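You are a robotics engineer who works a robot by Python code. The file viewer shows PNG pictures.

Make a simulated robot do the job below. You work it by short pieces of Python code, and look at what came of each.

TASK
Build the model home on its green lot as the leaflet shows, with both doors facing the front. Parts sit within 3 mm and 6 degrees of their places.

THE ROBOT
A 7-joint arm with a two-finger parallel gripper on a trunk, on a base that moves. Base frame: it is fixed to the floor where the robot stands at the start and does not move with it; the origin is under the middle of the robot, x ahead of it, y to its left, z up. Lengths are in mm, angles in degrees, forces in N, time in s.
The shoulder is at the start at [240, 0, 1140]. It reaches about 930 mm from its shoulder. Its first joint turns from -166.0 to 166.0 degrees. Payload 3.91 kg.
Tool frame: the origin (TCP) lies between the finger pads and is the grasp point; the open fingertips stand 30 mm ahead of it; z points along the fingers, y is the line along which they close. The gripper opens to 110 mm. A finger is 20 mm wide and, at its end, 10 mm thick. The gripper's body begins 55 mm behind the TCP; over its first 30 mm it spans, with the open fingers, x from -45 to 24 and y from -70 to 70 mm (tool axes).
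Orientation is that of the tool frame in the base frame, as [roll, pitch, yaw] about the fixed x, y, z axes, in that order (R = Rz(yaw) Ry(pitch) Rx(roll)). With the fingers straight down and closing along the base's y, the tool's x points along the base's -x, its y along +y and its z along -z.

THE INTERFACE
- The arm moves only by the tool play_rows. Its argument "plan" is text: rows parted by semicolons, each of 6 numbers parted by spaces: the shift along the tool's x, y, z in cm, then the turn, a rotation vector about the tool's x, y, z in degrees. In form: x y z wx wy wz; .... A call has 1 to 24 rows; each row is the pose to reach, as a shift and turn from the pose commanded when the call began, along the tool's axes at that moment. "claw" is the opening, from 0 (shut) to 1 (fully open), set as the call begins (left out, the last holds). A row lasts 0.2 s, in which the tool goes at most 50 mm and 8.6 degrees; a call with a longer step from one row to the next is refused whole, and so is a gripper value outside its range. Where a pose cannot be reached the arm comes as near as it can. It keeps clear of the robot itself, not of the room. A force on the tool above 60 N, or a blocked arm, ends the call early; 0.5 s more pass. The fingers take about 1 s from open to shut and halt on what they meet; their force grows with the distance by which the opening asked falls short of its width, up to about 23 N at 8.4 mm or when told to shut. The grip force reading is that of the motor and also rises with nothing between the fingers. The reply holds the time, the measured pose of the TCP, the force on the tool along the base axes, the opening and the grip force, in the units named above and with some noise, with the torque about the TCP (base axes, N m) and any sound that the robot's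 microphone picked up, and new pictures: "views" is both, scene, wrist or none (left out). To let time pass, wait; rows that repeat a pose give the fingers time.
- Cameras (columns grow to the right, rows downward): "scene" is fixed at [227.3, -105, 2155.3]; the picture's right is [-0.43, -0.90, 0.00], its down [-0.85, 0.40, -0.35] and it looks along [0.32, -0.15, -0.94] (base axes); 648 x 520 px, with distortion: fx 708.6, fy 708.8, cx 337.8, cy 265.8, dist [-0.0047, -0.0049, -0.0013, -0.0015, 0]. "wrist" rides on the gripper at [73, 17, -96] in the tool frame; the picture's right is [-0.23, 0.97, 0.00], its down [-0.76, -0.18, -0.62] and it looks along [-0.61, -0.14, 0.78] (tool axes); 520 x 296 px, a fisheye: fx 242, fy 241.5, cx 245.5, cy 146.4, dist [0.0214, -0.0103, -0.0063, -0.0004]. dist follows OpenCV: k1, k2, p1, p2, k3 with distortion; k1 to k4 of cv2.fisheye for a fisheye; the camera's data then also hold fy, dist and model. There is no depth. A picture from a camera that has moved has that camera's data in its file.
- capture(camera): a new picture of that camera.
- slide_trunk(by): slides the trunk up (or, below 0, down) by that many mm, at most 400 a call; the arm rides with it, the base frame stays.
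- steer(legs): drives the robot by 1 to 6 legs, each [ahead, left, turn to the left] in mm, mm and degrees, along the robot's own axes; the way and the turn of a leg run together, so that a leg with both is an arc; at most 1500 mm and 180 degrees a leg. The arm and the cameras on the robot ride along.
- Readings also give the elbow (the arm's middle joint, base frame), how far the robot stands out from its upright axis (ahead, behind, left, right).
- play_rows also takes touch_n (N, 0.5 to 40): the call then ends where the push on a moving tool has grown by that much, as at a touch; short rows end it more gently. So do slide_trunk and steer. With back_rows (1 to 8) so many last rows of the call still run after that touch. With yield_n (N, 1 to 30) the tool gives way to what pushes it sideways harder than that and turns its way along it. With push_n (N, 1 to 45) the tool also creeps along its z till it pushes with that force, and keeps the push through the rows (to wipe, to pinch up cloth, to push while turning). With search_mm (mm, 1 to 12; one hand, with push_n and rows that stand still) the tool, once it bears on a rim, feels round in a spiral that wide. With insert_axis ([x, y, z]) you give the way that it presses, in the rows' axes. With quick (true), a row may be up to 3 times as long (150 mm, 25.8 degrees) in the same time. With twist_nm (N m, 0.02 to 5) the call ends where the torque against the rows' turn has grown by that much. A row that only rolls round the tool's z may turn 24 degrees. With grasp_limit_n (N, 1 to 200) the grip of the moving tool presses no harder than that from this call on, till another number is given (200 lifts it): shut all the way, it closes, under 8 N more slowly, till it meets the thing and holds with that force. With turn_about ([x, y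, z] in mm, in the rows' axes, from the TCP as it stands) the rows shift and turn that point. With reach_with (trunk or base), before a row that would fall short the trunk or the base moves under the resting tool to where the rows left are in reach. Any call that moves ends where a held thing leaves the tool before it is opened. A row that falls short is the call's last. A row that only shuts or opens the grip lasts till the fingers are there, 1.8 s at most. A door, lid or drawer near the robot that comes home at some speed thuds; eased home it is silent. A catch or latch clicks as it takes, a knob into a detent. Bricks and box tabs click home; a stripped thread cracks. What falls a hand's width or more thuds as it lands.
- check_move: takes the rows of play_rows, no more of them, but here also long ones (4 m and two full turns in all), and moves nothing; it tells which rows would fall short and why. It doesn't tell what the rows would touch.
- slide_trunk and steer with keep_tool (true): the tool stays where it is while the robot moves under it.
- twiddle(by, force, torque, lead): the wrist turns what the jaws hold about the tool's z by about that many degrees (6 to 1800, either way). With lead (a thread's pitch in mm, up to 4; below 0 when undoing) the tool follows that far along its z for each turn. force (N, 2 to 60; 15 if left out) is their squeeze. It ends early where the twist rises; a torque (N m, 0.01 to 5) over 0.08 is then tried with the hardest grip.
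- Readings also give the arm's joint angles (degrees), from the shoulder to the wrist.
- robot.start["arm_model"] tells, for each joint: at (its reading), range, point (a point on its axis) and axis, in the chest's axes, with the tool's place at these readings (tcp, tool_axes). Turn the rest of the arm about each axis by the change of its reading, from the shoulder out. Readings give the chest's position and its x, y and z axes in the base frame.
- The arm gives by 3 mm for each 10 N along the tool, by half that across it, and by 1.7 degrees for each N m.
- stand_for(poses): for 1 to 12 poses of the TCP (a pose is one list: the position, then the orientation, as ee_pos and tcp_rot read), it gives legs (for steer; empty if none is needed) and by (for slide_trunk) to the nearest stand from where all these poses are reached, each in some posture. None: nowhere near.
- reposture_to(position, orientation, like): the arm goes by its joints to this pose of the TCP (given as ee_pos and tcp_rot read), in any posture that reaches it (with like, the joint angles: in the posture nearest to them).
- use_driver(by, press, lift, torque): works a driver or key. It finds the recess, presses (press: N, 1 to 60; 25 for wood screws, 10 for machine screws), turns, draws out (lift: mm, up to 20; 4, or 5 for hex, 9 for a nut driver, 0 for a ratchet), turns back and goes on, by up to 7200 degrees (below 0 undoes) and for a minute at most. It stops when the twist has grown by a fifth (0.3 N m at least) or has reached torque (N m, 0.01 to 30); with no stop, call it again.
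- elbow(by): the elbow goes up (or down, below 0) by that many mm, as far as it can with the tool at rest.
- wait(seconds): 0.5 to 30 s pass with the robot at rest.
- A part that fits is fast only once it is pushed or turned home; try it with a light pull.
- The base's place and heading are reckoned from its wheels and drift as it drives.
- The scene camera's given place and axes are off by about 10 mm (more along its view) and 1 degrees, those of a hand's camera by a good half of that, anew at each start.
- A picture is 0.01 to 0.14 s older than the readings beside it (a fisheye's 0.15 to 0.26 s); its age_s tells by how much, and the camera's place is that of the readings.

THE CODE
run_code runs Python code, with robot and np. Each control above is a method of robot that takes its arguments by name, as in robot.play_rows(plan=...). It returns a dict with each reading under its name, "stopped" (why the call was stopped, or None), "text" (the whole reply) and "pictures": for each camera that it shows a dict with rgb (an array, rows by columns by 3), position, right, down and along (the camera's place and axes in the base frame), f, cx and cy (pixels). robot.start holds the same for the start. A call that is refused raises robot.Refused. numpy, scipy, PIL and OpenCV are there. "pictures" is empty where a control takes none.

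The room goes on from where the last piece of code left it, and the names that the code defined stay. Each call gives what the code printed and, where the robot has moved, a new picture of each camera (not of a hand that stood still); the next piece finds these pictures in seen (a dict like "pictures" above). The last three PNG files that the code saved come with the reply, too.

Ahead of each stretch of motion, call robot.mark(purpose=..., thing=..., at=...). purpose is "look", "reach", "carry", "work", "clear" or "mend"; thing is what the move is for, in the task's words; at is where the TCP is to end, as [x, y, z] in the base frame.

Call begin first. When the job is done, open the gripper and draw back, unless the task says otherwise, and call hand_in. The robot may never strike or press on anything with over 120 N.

Request:
begin()

```text
The code runs in /workdir/runs/start0.
t: 0.0
ee_pos: [363.2, -398.7, 1124.3]
tcp_rot: [179.9, 0.1, -180.0]
ft_force: [0.5, -0.1, 0.7]
wrist_torque: [0.02, 0.0, 0.02]
gripper_width: 110.1
finger_force: 0.1
joint angles: [14.7, 101.8, 68.4, 112.7, -109.8, -104.7, -132.3]
elbow: [567.9, -120.6, 1228.7]
trunk travel left (down, up): [-655.0, 27.0]
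robot x, y, heading: [-4.1, 0.8, -0.1]
stands out: [640.0, 340.0, 340.0, 468.0]
chest position: [140.2, -0.8, 1139.8]
chest axes: [[1.0, 0.0, 0.0], [0.0, 1.0, 0.0], [0.0, 0.0, 1.0]]
at 0 s; pictures: scene, wrist
```

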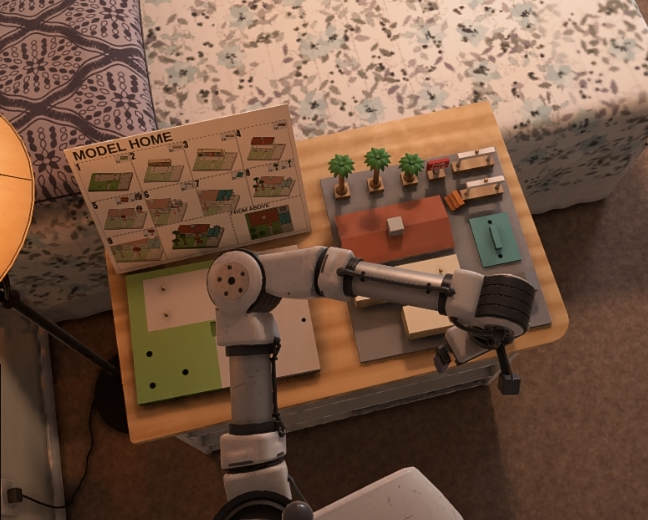

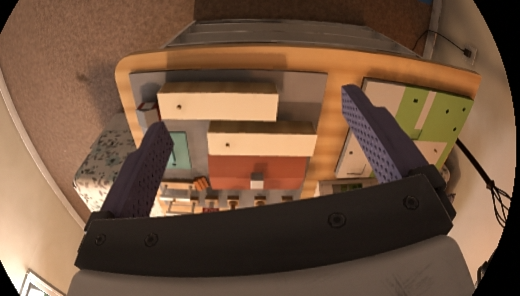

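```python
from PIL import Image
import cv2
S=robot.start
print(S.keys())
print(S['text'])
print(S['arm_model'])
for k,p in S['pictures'].items():
    print(k,{a:b for a,b in p.items() if a!='rgb'})
sc=S['pictures']['scene']['rgb']
def crop(rgb,box,s,name):
    im=Image.fromarray(rgb).crop(box); im=im.resize((int(im.width*s),int(im.height*s)),Image.BICUBIC); im.save(name)
crop(sc,(55,95,325,285),5,'a.png')
crop(sc,(310,120,580,370),5,'b.png')
crop(S['pictures']['wrist']['rgb'],(100,30,500,230),3.5,'c.png')
```

```text
dict_keys(['stopped', 'text', 't', 'ee_pos', 'tcp_rot', 'ft_force', 'wrist_torque', 'gripper_width', 'finger_force', 'joint angles', 'elbow', 'trunk travel left (down, up)', 'robot x, y, heading', 'stands out', 'chest position', 'chest axes', 'pictures', 'arm_model'])
t: 0.0
ee_pos: [363.2, -398.7, 1124.3]
tcp_rot: [179.9, 0.1, -180.0]
ft_force: [0.5, -0.1, 0.7]
wrist_torque: [0.02, 0.0, 0.02]
gripper_width: 110.1
finger_force: 0.1
joint angles: [14.7, 101.8, 68.4, 112.7, -109.8, -104.7, -132.3]
elbow: [567.9, -120.6, 1228.7]
trunk travel left (down, up): [-655.0, 27.0]
robot x, y, heading: [-4.1, 0.8, -0.1]
stands out: [640.0, 340.0, 340.0, 468.0]
chest position: [140.2, -0.8, 1139.8]
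chest axes: [[1.0, 0.0, 0.0], [0.0, 1.0, 0.0], [0.0, 0.0, 1.0]]
{'at': [14.72, 101.79, 68.36, 112.71, -109.84, -104.73, -132.31], 'range': [[-164.0, 164.0], [-66.0, 124.0], [-147.0, 147.0], [2.0, 147.0], [-164.0, 164.0], [-115.0, 115.0], [-172.0, 172.0]], 'point': [[100.0, 0.0, 100.0], [100.0, 0.0, 0.0], [202.3, -26.9, 22.1], [429.9, -120.6, 86.3], [381.6, -223.1, 127.1], [222.4, -398.3, 189.3], [222.3, -398.3, 119.3]], 'axis': [[0.0, 0.0, -1.0], [-0.2541, -0.9672, 0.0], [0.9468, -0.2487, 0.2043], [0.0899, -0.4049, -0.9099], [-0.6505, -0.7157, 0.2541], [-0.7399, 0.6727, 0.0005], [-0.0003, 0.0004, -1.0]], 'slides': [False, False, False, False, False, False, False], 'tcp': [222.3, -398.2, -15.7], 'tool_axes': [[-1.0, -0.0005, 0.0003], [-0.0005, 1.0, 0.0004], [-0.0003, 0.0004, -1.0]]}
scene {'position': array([ 227.3, -105. , 2155.3]), 'right': array([-0.4306, -0.9025,  0.    ]), 'down': array([-0.8455,  0.4034, -0.35  ]), 'along': array([ 0.3159, -0.1507, -0.9368]), 'f': 708.6, 'cx': 337.8, 'cy': 265.8, 'fy': 708.8, 'dist': array([-0.0047, -0.0049, -0.0013, -0.0015,  0.    ]), 'model': 'radial', 'age_s': 0.089}
wrist {'position': array([ 290.6, -380.8, 1220.7]), 'right': array([2.258e-01, 9.742e-01, 7.000e-04]), 'down': array([ 0.7626, -0.1772,  0.6221]), 'along': array([ 0.6061, -0.14  , -0.7829]), 'f': 242.0, 'cx': 245.5, 'cy': 146.4, 'fy': 241.5, 'dist': array([ 0.0214, -0.0103, -0.0063, -0.0004]), 'model': 'fisheye', 'age_s': 0.161}
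at 0 s; pictures: a.png, b.png, c.png
```

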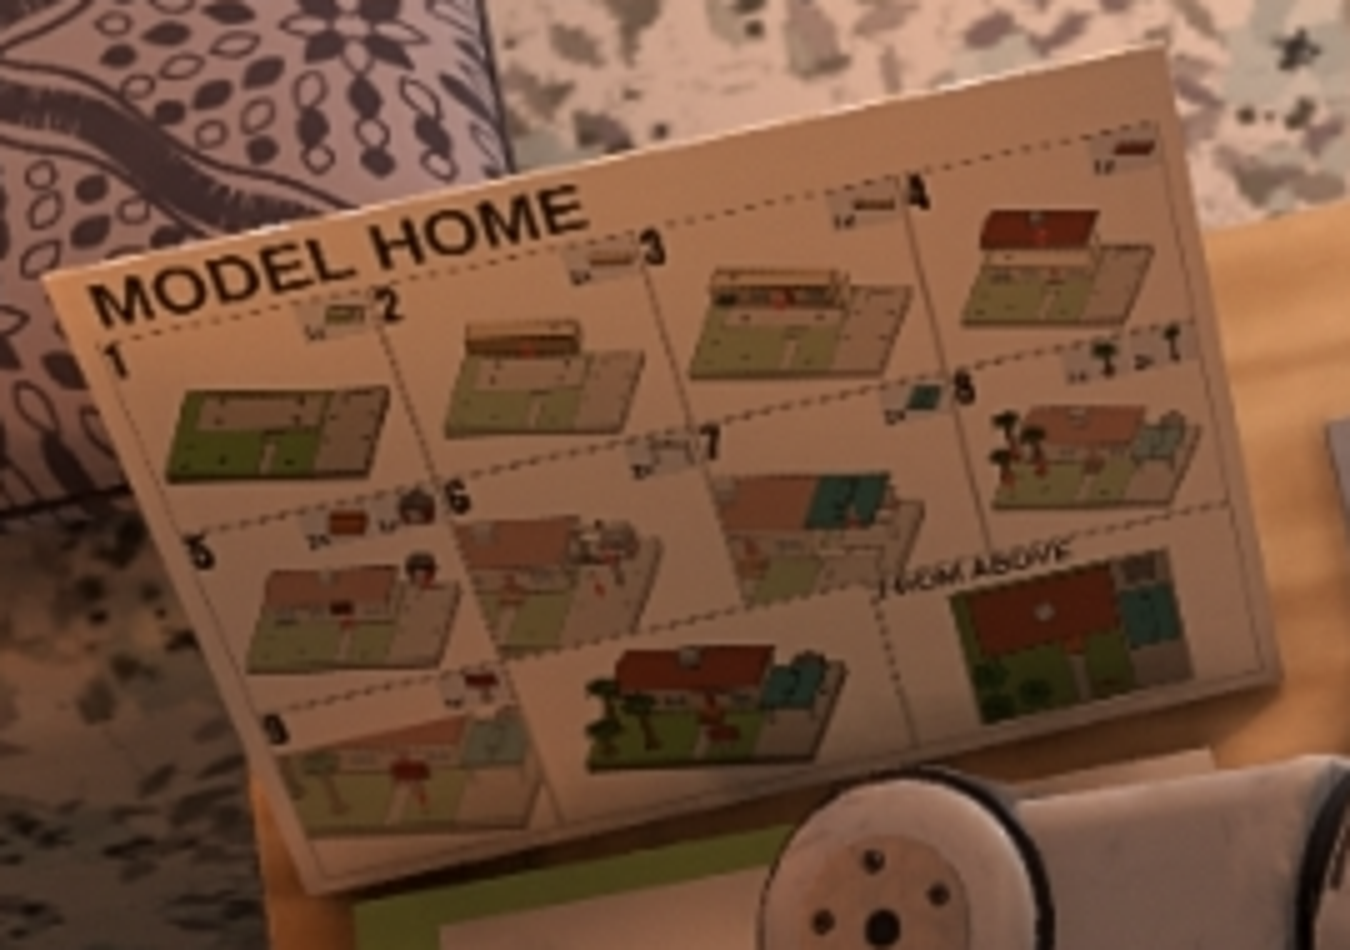

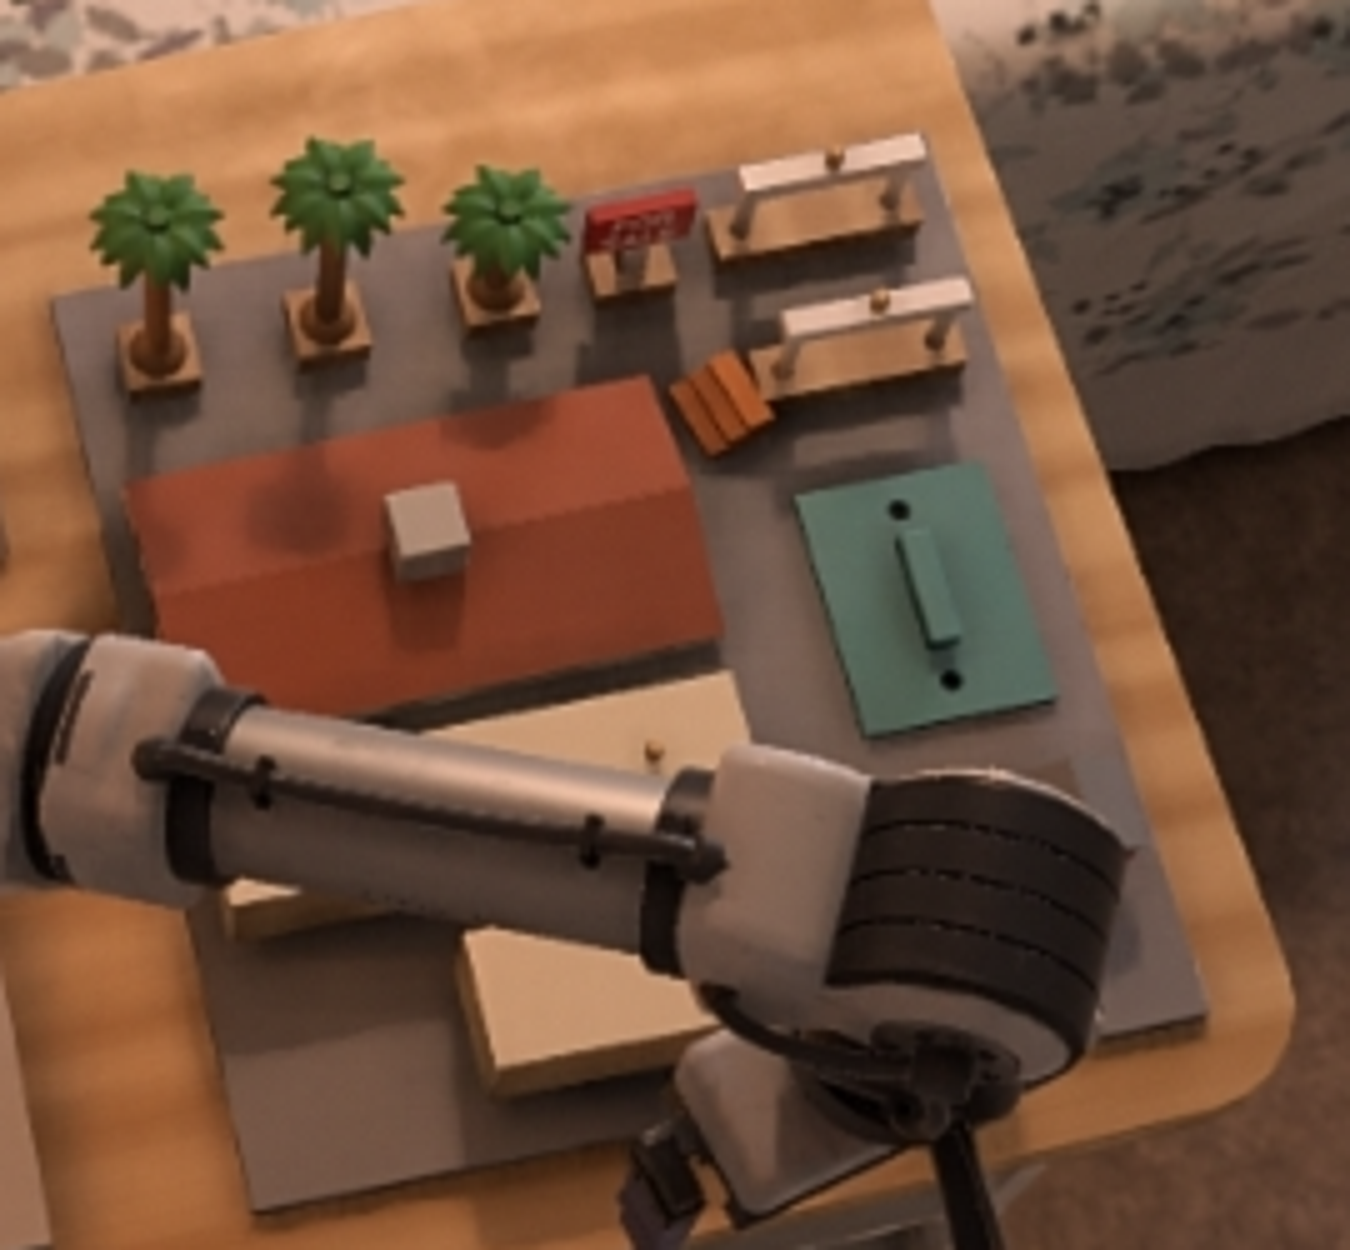

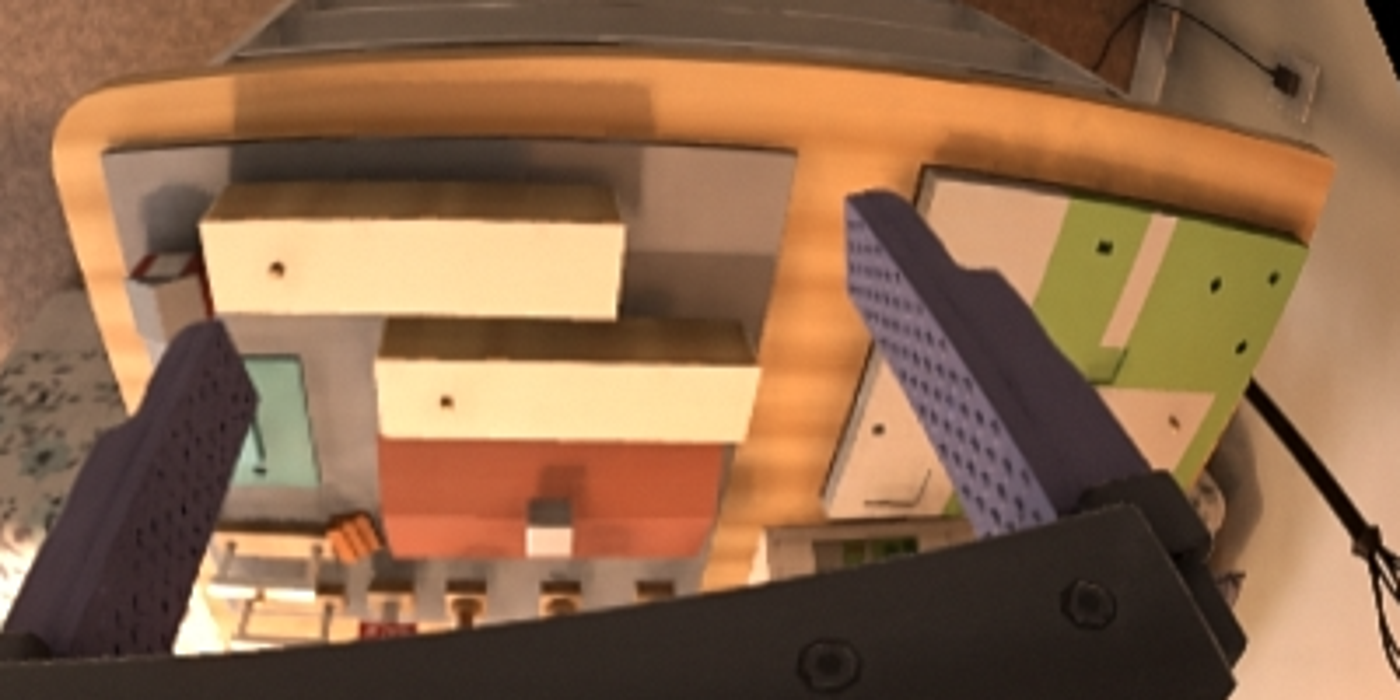

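```python
from scipy.spatial.transform import Rotation as Rot
import pickle, time
def cap(cam,n=6):
    acc=0
    for i in range(n):
        r=robot.capture(camera=cam); p=r['pictures'][cam]; acc=acc+p['rgb'].astype(float)
    p=dict(p); p['rgb']=np.clip(acc/n+0.5,0,255).astype(np.uint8); p['f32']=(acc/n).astype(np.float32)
    return p,r
t0=time.time()
P0,r=cap('scene',12); print(r['text'], time.time()-t0)
W0,r=cap('wrist',8); print(r['text'], r.keys())
def camR(p):
    M=np.array([p['right'],p['down'],p['along']],float).T
    U,_,Vt=np.linalg.svd(M); return U@Vt
def Kof(p): return np.array([[p['f'],0,p['cx']],[0,p['fy'],p['cy']],[0,0,1.]])
def rays(p,uv):
    uv=np.array(uv,float).reshape(-1,1,2)
    if p['model']=='fisheye':
        x=(uv[:,0,0]-p['cx'])/p['f']; y=(uv[:,0,1]-p['cy'])/p['fy']; td=np.hypot(x,y); th=td.copy(); k=p['dist']
        for i in range(20): th=td/(1+k[0]*th**2+k[1]*th**4+k[2]*th**6+k[3]*th**8)
        s=np.sin(th)/np.maximum(td,1e-9); d=np.c_[x*s,y*s,np.cos(th)]
    else:
        n=cv2.undistortPoints(uv,Kof(p),np.array(p['dist'])).reshape(-1,2); d=np.c_[n,np.ones(len(n))]; d/=np.linalg.norm(d,axis=1)[:,None]
    return d@camR(p).T
def proj(p,X):
    X=np.array(X,float).reshape(-1,3); c=(X-p['position'])@camR(p)
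    if p['model']=='fisheye':
        rr=np.hypot(c[:,0],c[:,1]); th=np.arctan2(rr,c[:,2]); k=p['dist']; td=th*(1+k[0]*th**2+k[1]*th**4+k[2]*th**6+k[3]*th**8)
        s=td/np.maximum(rr,1e-9); return np.c_[p['cx']+p['f']*c[:,0]*s,p['cy']+p['fy']*c[:,1]*s]
    x=c[:,0]/c[:,2]; y=c[:,1]/c[:,2]; k1,k2,p1,p2,k3=p['dist']; r2=x*x+y*y; g=1+k1*r2+k2*r2*r2+k3*r2**3
    return np.c_[p['cx']+p['f']*(x*g+2*p1*x*y+p2*(r2+2*x*x)),p['cy']+p['fy']*(y*g+p1*(r2+2*y*y)+2*p2*x*y)]
def onz(p,uv,z):
    d=rays(p,uv); t=(z-p['position'][2])/d[:,2]; return p['position']+d*t[:,None]
def tri(obs):
    A=np.zeros((3,3)); b=np.zeros(3)
    for p,uv in obs:
        d=rays(p,uv)[0]; M=np.eye(3)-np.outer(d,d); A+=M; b+=M@p['position']
    X=np.linalg.solve(A,b)
    return X,[np.round(proj(p,X)[0]-np.array(uv),1) for p,uv in obs]
np.set_printoptions(precision=1,suppress=True,linewidth=160)
src=np.float32([[55+45/5,95+275/5],[55+1165/5,95+45/5],[55+1283/5,95+682/5],[55+308/5,95+895/5]])-0.5
H=cv2.getPerspectiveTransform(src,np.float32([[0,0],[1600,0],[1600,1100],[0,1100]]))
L=cv2.warpPerspective(P0['f32'],H,(1600,1100),flags=cv2.INTER_LANCZOS4)
bg=cv2.GaussianBlur(cv2.dilate(L,np.ones((91,91))),(0,0),70)
L=L/bg*240
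L=L+1.0*(L-cv2.GaussianBlur(L,(0,0),7))
Image.fromarray(np.clip(L,0,255).astype(np.uint8)).save('a.png')
# table height from two views
print(tri([(P0,(310+1205/5-.5,120+1015/5-.5)),(W0,(100+103/3.5-.5,30+153/3.5-.5))]))
print(tri([(P0,(310+253/5-.5,120+1212/5-.5)),(W0,(100+797/3.5-.5,30+152/3.5-.5))]))
print(tri([(P0,(310+653/5-.5,120+750/5-.5)),(W0,(100+447/3.5-.5,30+402/3.5-.5))]))
print(tri([(P0,(184.5,372)),(W0,(100+1215/3.5-.5,30+285/3.5-.5))]))
crop(P0['rgb'],(100,240,340,450),5,'b.png')
```

```text
taken 4.665127754211426
taken dict_keys(['stopped', 'text', 'taken', 'pictures'])
(array([ 403.6, -683.3,  723.4]), [array([-0.2, -0.1]), array([-0.2, -0.1])])
(array([ 478.3, -271.6,  811.9]), [array([-0.4,  3. ]), array([-1.2,  2.9])])
(array([ 576.9, -490.8,  835.7]), [array([-2.6,  1.7]), array([-2.8,  1.2])])
(array([603. ,  37.7, 826.3]), [array([-0.1,  2. ]), array([-0.6,  1.4])])
at 0 s; pictures: a.png, b.png
```

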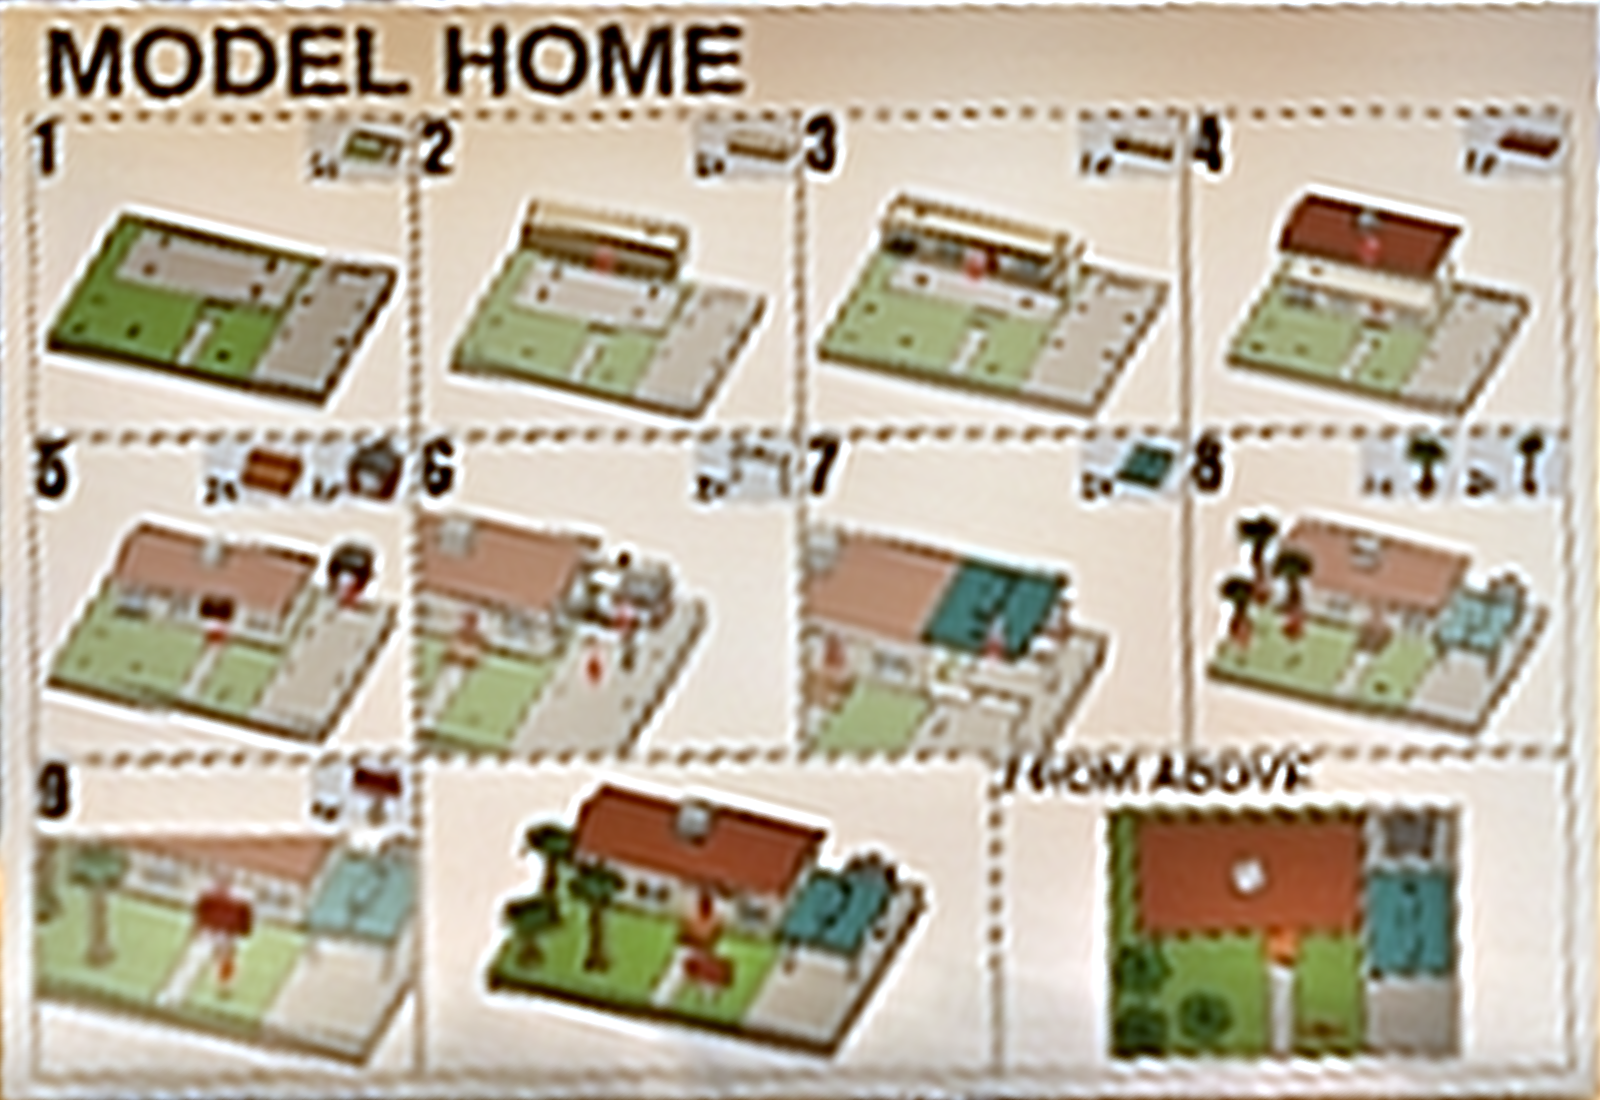

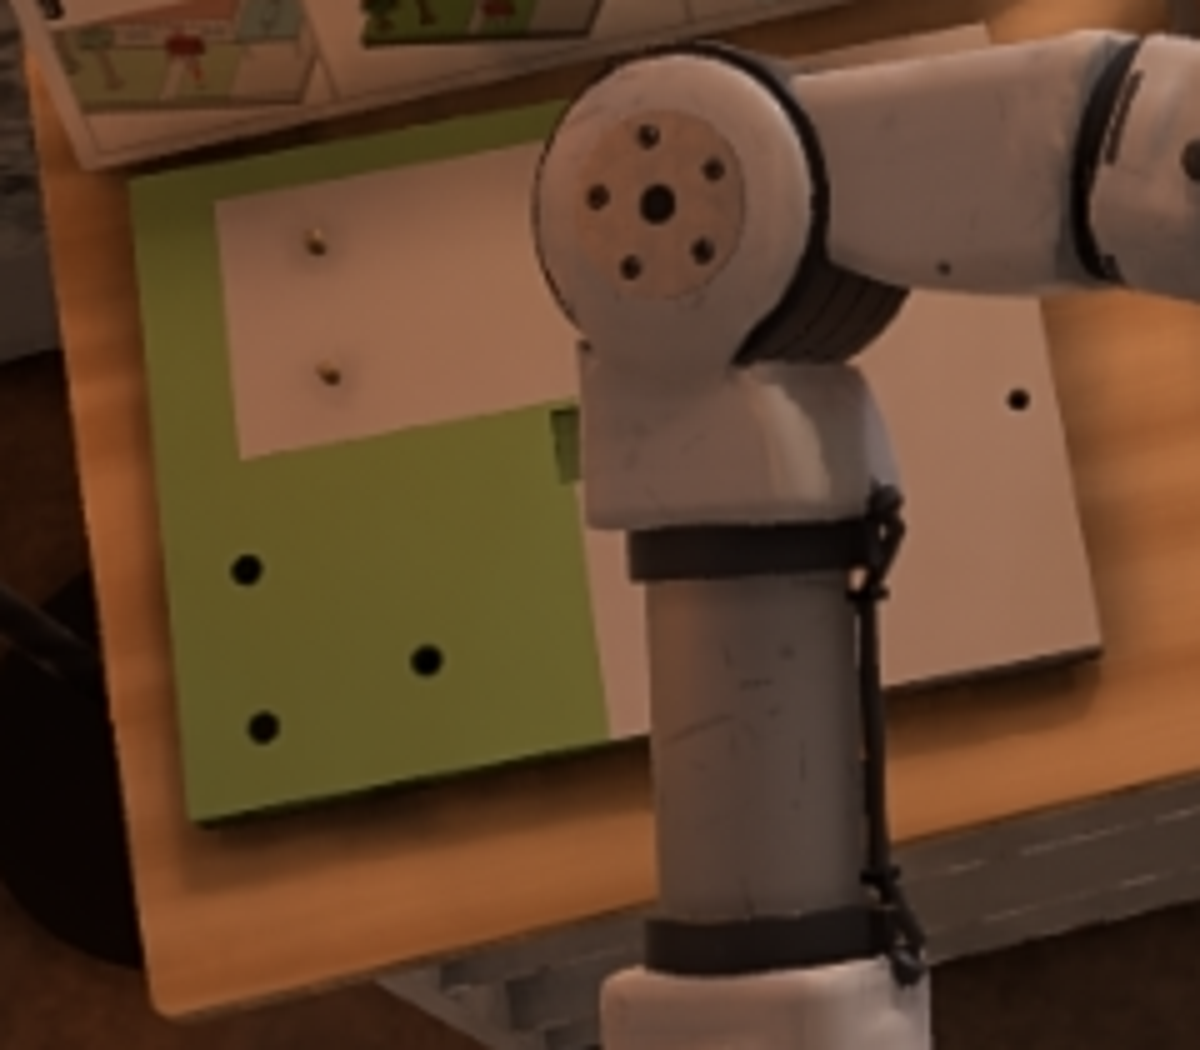

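```python
from PIL import ImageDraw
def ortho(p,z,xr,yr,s=1.5,grid=50,yaw=0,org=(0,0),name=None,gain=1.0):
    # rows: x decreasing, cols: y decreasing (robot's view); coordinates in a frame turned by yaw about org
    xs=np.arange(xr[1],xr[0],-1/s); ys=np.arange(yr[1],yr[0],-1/s)
    X,Y=np.meshgrid(xs,ys,indexing='ij'); c,sn=np.cos(np.radians(yaw)),np.sin(np.radians(yaw))
    Pw=np.c_[org[0]+c*X.ravel()-sn*Y.ravel(),org[1]+sn*X.ravel()+c*Y.ravel(),np.full(X.size,z)]
    uv=proj(p,Pw).astype(np.float32)
    src=p.get('f32',p['rgb'].astype(np.float32))
    im=cv2.remap(src,uv[:,0].reshape(X.shape),uv[:,1].reshape(X.shape),cv2.INTER_CUBIC)
    im=Image.fromarray(np.clip(im*gain,0,255).astype(np.uint8)); d=ImageDraw.Draw(im,'RGBA')
    if grid:
        for x in np.arange(np.ceil(xr[0]/grid)*grid,xr[1],grid):
            v=(xr[1]-x)*s; d.line([(0,v),(im.width,v)],fill=(0,255,255,70)); d.text((2,v),'%d'%x,fill=(255,255,0,255))
        for y in np.arange(np.ceil(yr[0]/grid)*grid,yr[1],grid):
            u=(yr[1]-y)*s; d.line([(u,0),(u,im.height)],fill=(0,255,255,70)); d.text((u+2,2),'%d'%y,fill=(255,255,0,255))
    if name: im.save(name)
    return im
ortho(P0,790,(300,1100),(-800,300),1.3,name='a.png',gain=1.3)
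ortho(W0,790,(300,1100),(-800,300),1.3,name='b.png')
```

```text
at 0 s; pictures: a.png, b.png
```

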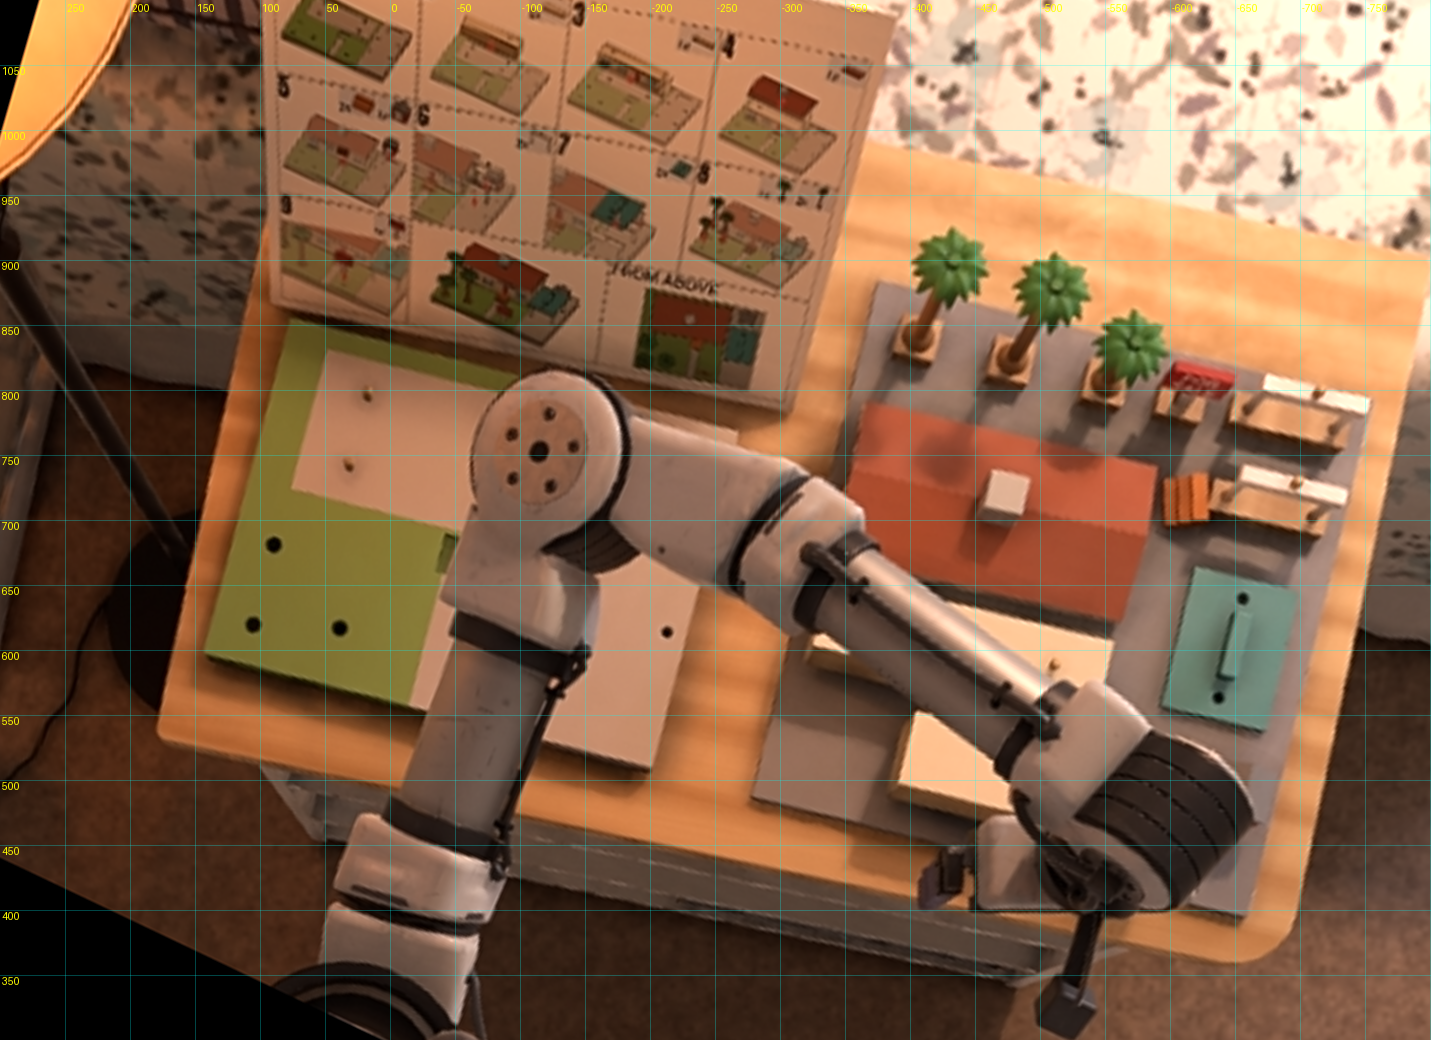

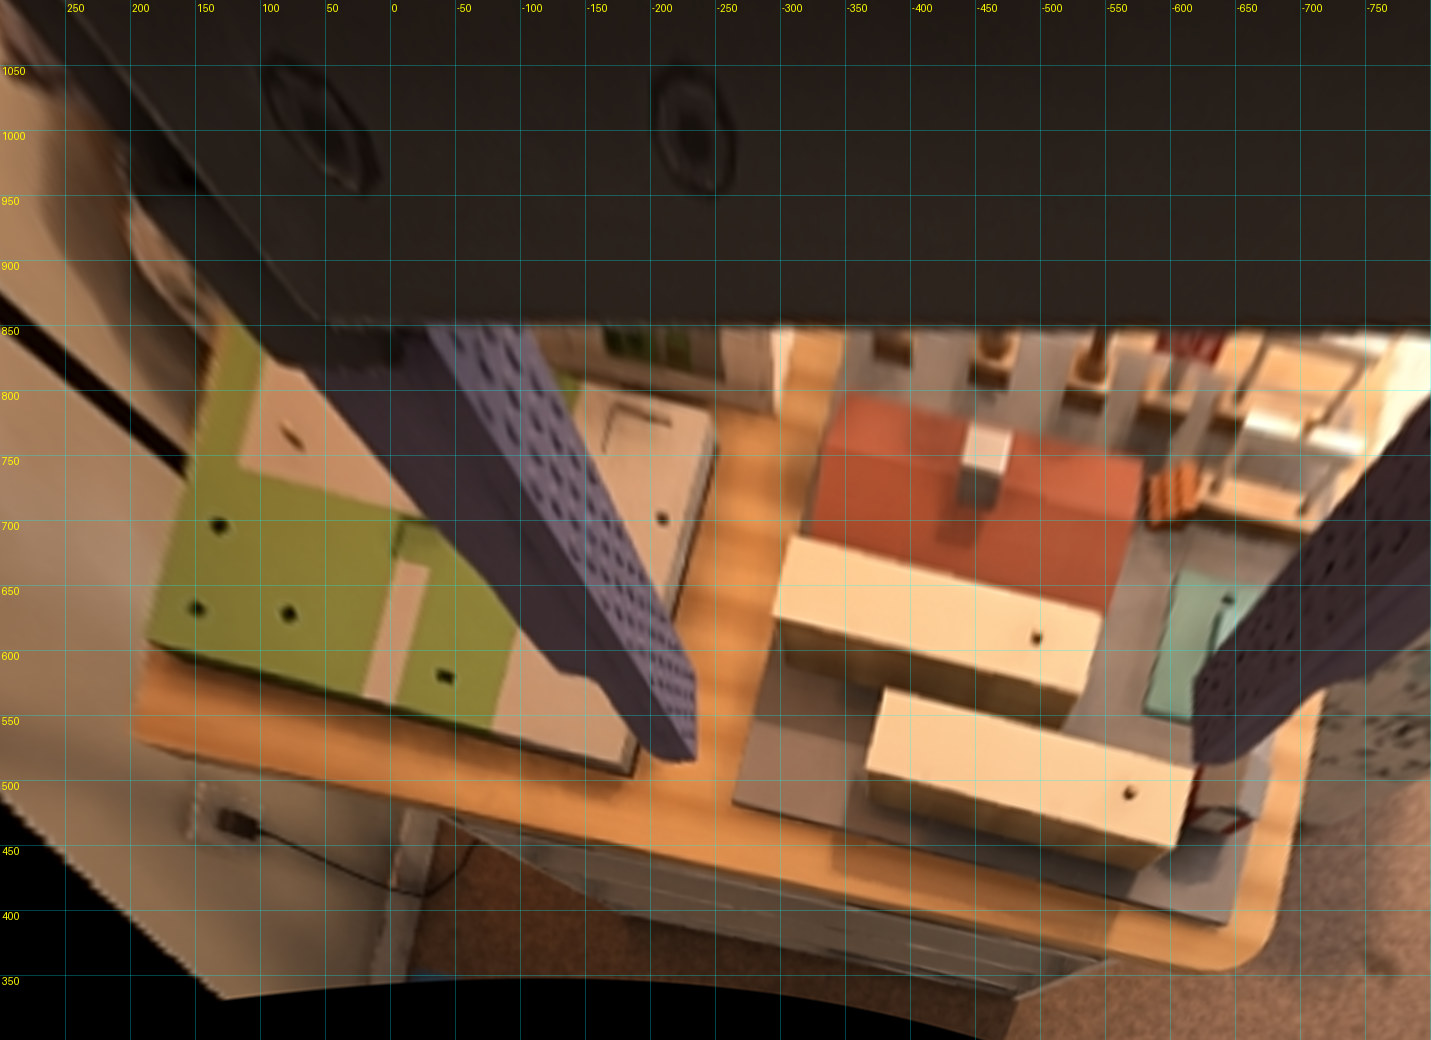

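```python
def ori(psi): return [180,0,((180+psi+180)%360)-180]
for psis in [(77,),(-103,),(-13,)]:
    poses=[]
    for ps in psis:
        for xy in [(770,-680,890),(835,-400,900),(770,-60,880),(680,90,900),(615,105,900),(470,-620,850),(770,-680,980),(480,-480,860)]:
            poses.append(list(xy)+ori(ps))
    try: print(psis,robot.stand_for(poses=poses)['text'])
    except robot.Refused as e: print(e)
AM=S['arm_model']
def fk(q):
    T=np.eye(4); pts=[]
    for i in range(7):
        a=np.array(AM['axis'][i]); a=a/np.linalg.norm(a); p=np.array(AM['point'][i])
        pts.append(T[:3,:3]@p+T[:3,3])
        Rm=Rot.from_rotvec(a*np.radians(q[i]-AM['at'][i])).as_matrix(); M=np.eye(4); M[:3,:3]=Rm; M[:3,3]=p-Rm@p; T=T@M
    return T[:3,:3]@np.array(AM['tcp'])+T[:3,3], T[:3,:3]@np.array(AM['tool_axes']).T, np.array(pts)
print(fk([0,0,0,0,0,0,0]))
print(fk([0,90,0,0,0,0,0]))
print(fk([0,60,0,60,0,60,0]))
```

```text
(77,) legs: [[150.0, -150.0, 0.0], [0.0, 0.0, -15.0]]
by: 0.0
(-103,) legs: [[150.0, -150.0, 0.0], [0.0, 0.0, -15.0]]
by: -100.0
(-13,) legs: [[150.0, -150.0, 0.0], [0.0, 0.0, -15.0]]
by: 0.0
(array([ 100.1,   -0.1, -924.9]), array([[-1.,  0., -0.],
       [ 0.,  1., -0.],
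       [ 0., -0., -1.]]), array([[ 100. ,    0. ,  100. ],
       [ 100. ,    0. ,   -0. ],
       [ 100. ,   -0. , -108.1],
       [ 135.3,   -0. , -360. ],
       [ 100. ,   -0.1, -475.1],
       [ 100. ,   -0.1, -719.9],
       [ 100.1,   -0.1, -789.9]]))
(array([1024.9,   -0.1,    0.1]), array([[-0.,  0.,  1.],
       [ 0.,  1., -0.],
       [-1.,  0., -0.]]), array([[100. ,   0. , 100. ],
       [100. ,   0. ,  -0. ],
       [208.1,  -0. ,   0. ],
       [460. ,  -0. ,  35.3],
       [575.1,  -0.1,   0. ],
       [819.9,  -0.1,  -0. ],
       [889.9,  -0.1,   0.1]]))
(array([758.6,  -0.1, 205. ]), array([[ 1.,  0.,  0.],
       [-0.,  1., -0.],
       [-0.,  0.,  1.]]), array([[ 100. ,    0. ,  100. ],
       [ 100. ,    0. ,   -0. ],
       [ 193.6,   -0. ,  -54. ],
       [ 429.4,   -0. , -149.4],
       [ 546.8,   -0.1, -122.4],
       [ 758.7,   -0.1,   -0. ],
       [ 758.7,   -0.1,   70. ]]))
at 0 s; pictures: scene, wrist
```

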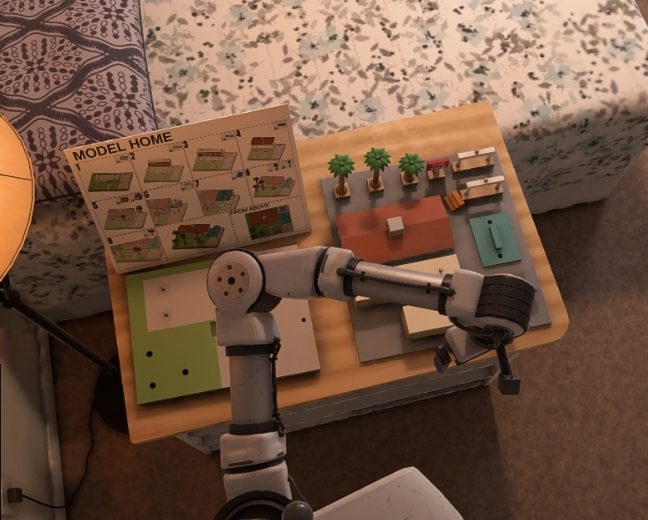

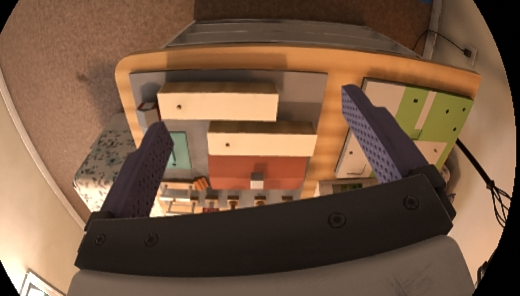

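```python
robot.mark(purpose="reach",thing="the model home's parts",at=[280,-680,1124])
r=robot.steer(legs=[[40,-206,-13]])
print(r['text'])
P1,_=cap('scene',12); W1,_=cap('wrist',8)
print({a:b for a,b in P1.items() if a not in('rgb','f32')})
last=r
ortho(P1,800,(300,1100),(-800,300),1.3,name='a.png',gain=1.3)
```

```text
t: 2.4
ee_pos: [277.8, -680.9, 1125.2]
tcp_rot: [-180.0, -0.1, 167.1]
ft_force: [-0.3, 0.7, -0.9]
wrist_torque: [0.0, 0.0, 0.03]
gripper_width: 110.1
finger_force: 0.2
joint angles: [14.7, 101.8, 68.4, 112.7, -109.8, -104.7, -132.3]
elbow: [542.1, -455.7, 1227.2]
trunk travel left (down, up): [-655.0, 27.0]
robot x, y, heading: [16.3, -210.9, -13.1]
stands out: [640.0, 340.0, 340.0, 468.0]
chest position: [151.1, -242.8, 1140.1]
chest axes: [[0.9747, -0.2233, -0.0001], [0.2233, 0.9747, -0.0004], [0.0002, 0.0003, 1.0]]
{'position': array([ 227.3, -105. , 2155.3]), 'right': array([-0.4, -0.9,  0. ]), 'down': array([-0.8,  0.4, -0.3]), 'along': array([ 0.3, -0.2, -0.9]), 'f': 708.6, 'cx': 337.8, 'cy': 265.8, 'fy': 708.8, 'dist': array([-0., -0., -0., -0.,  0.]), 'model': 'radial', 'age_s': 0.07}
at 2 s; pictures: scene, wrist, a.png
```

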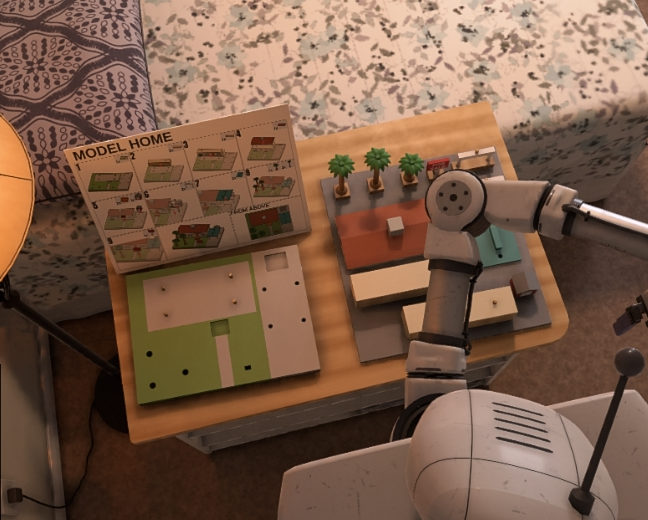

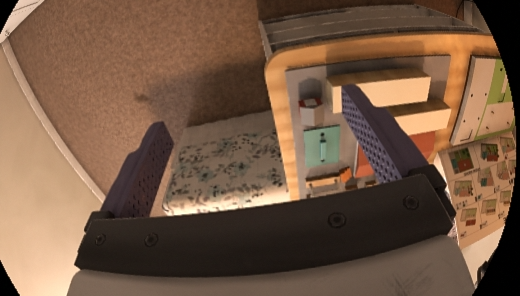

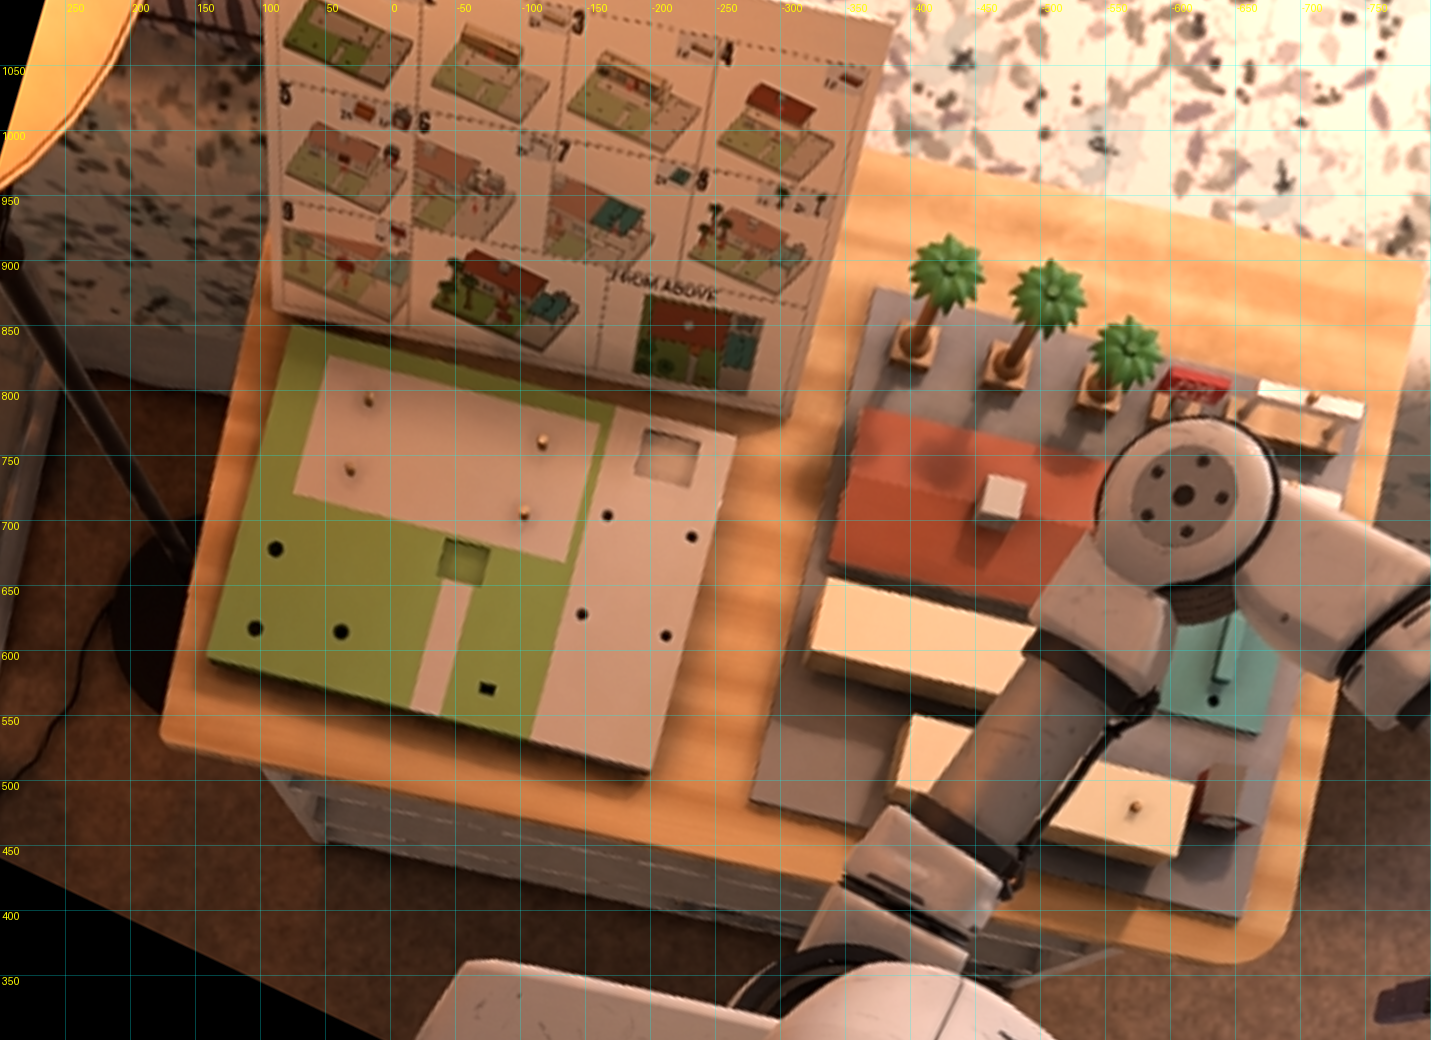

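```python
from scipy.interpolate import CubicSpline, PchipInterpolator
from scipy.spatial.transform import Slerp
def Rpsi(psi): return Rot.from_euler('xyz',[180,0,180+psi],degrees=True)
def meas(r): return np.array(r['ee_pos'],float), Rot.from_euler('xyz',r['tcp_rot'],degrees=True)
def psi_of(R):
    y=R.as_matrix()[:,1]; return np.degrees(np.arctan2(-y[0],y[1]))
CMD=list(meas(last)); LOG=[]
def rows_for(poses):
    p0,R0=CMD; out=[]
    for p,R in poses:
        d=R0.inv().apply(np.array(p)-p0)/10; w=np.degrees((R0.inv()*R).as_rotvec())
        out.append(' '.join('%.4f'%v for v in list(d)+list(w)))
    return '; '.join(out)
def path(wps,step=42,astep=7.8,blend=40,ease=True):
    # wps: (x,y,z,psi) ; straight legs with rounded corners, eased at both ends
    p0,R0=CMD; ps0=psi_of(R0); 
    if len(CMD_psi): ps0=CMD_psi[0]+((ps0-CMD_psi[0]+180)%360-180)
    pts=np.array([list(p0)+[ps0]]+[list(w) for w in wps],float)
    dense=[pts[0]]
    for i in range(1,len(pts)-1):
        a,b,c=pts[i-1],pts[i],pts[i+1]; bl=blend[i-1] if np.ndim(blend) else blend
        la=np.linalg.norm((b-a)[:3]); lc=np.linalg.norm((c-b)[:3])
        fa=min(bl/max(la,1e-6),0.9 if i==1 else 0.5); fc=min(bl/max(lc,1e-6),0.9 if i==len(pts)-2 else 0.5)
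        A=b+(a-b)*fa; C=b+(c-b)*fc
        for t in np.linspace(0,1,15): dense.append((1-t)**2*A+2*t*(1-t)*b+t*t*C)
    dense.append(pts[-1]); dense=np.array(dense); dd=np.diff(dense,axis=0)
    s=np.r_[0,np.cumsum(np.maximum(np.linalg.norm(dd[:,:3],axis=1)/step,np.abs(dd[:,3])/astep)+1e-9)]
    n=1
    while True:
        w=np.ones(n)
        if ease and n>=3: w[0]=w[-1]=0.5
        if ease and n>=6: w[0]=0.4; w[1]=0.8; w[-2]=0.7; w[-1]=0.3
        if w.sum()>=s[-1]: break
        n+=1
    u=np.cumsum(w)/w.sum()*s[-1]
    return np.c_[[np.interp(u,s,dense[:,k]) for k in range(4)]].T
CMD_psi=[]
def brief(r):
    p,R=meas(r)
    print('t',r['t'],'pos',r['ee_pos'],'psi %.1f'%psi_of(R),'rot',r['tcp_rot'],'F',r['ft_force'],'T',r['wrist_torque'],'w',r['gripper_width'],'gf',r['finger_force'],'stop',r['stopped'])
    print('   cmd',CMD[0],'q',r['joint angles'],'elbow',r['elbow'],'chest',r['chest position'])
    known=('t:','ee_pos','tcp_rot','ft_force','wrist_torque','gripper_width','finger_force','joint angles','elbow','trunk travel','robot x','stands out','chest ')
    for l in r['text'].splitlines():
        if not l.startswith(known): print('   >>',l)
def play(Q,check=False,**kw):
    global last
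    poses=[(q[:3],Rpsi(q[3])) for q in Q]
    assert len(poses)<=24,len(poses)
    plan=rows_for(poses)
    if check: print(len(Q),robot.check_move(plan=plan)['text']); return
    r=robot.play_rows(plan=plan,**kw); last=r
    if r['stopped'] or any(k in kw for k in('push_n','yield_n')): CMD[:]=meas(r)
    else: CMD[:]=[np.array(poses[-1][0],float),poses[-1][1]]
    CMD_psi[:]=[Q[-1][3]]; LOG.append((CMD[0].copy(),r)); brief(r); return r
def go(wps,step=42,astep=7.8,blend=40,ease=True,**kw): return play(path(wps,step,astep,blend,ease),**kw)
VIEWS={}
def snap(name,n=6,scene=False):
    robot.capture(camera='wrist')
    acc=0; pos=[]; Rs=[]
    for i in range(n):
        p=robot.capture(camera='wrist')['pictures']['wrist']; acc=acc+p['rgb'].astype(float); pos.append(p['position']); Rs.append([p['right'],p['down'],p['along']])
    p=dict(p); p['rgb']=np.clip(acc/n+.5,0,255).astype(np.uint8); p['f32']=(acc/n).astype(np.float32)
    p['position']=np.mean(pos,0); p['right'],p['down'],p['along']=np.mean(Rs,0); p['sd']=np.std(pos,0); p['tcp']=meas(last); p['cmd']=tuple(CMD)
    VIEWS[name]=p
    if scene: VIEWS['S'+name]=cap('scene',8)[0]
    return p
def show(p,name,s=3,box=None,gain=1.0):
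    im=p.get('f32',p['rgb'].astype(np.float32))
    if box: im=im[box[1]:box[3],box[0]:box[2]]
    im=cv2.resize(im,None,fx=s,fy=s,interpolation=cv2.INTER_CUBIC)
    Image.fromarray(np.clip(im*gain,0,255).astype(np.uint8)).save(name)
VIEWS['W1']=W1
go([(520,-630,1020,-50)],check=True)
go([(520,-630,1020,-50),(590,-425,975,-103)],check=True)
robot.mark(purpose="reach",thing="back wall block",at=[590,-425,975])
go([(520,-630,1020,-50)])
A=snap('A',scene=True); print(A['sd'])
go([(590,-425,975,-103)])
B=snap('B',scene=True); print(B['sd'])
show(A,'a.png'); show(B,'b.png')
```

```text
9 every row is in reach
15 every row is in reach
t 4.7 pos [521.1, -630.9, 1020.4] psi -50.0 rot [179.9, 0.2, 130.0] F [0.6, 0.1, 0.5] T [-0.02, 0.05, 0.06] w 110.1 gf 0.1 stop None
   cmd [ 520. -630. 1020.] q [-15.8, 94.5, 80.1, 111.6, -97.7, -97.5, -59.6] elbow [607.2, -282.5, 1176.2] chest [151.3, -243.3, 1140.4]
   >> joints allow a turn about the tool's z of: [230.0, -110.0]
[0. 0. 0.]
t 6.9 pos [589.1, -424.9, 975.3] psi -102.9 rot [-179.9, 0.3, 77.1] F [-0.2, -0.7, -0.4] T [-0.03, 0.03, 0.02] w 110.1 gf 0.0 stop None
   cmd [ 590. -425.  975.] q [-51.9, 89.3, 83.1, 128.0, -93.7, -95.7, 13.8] elbow [550.2, -65.5, 1140.9] chest [150.9, -243.5, 1142.2]
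   >> joints allow a turn about the tool's z of: [150.0, -190.0]
[0. 0. 0.]
at 7 s; pictures: scene, wrist, a.png, b.png
```

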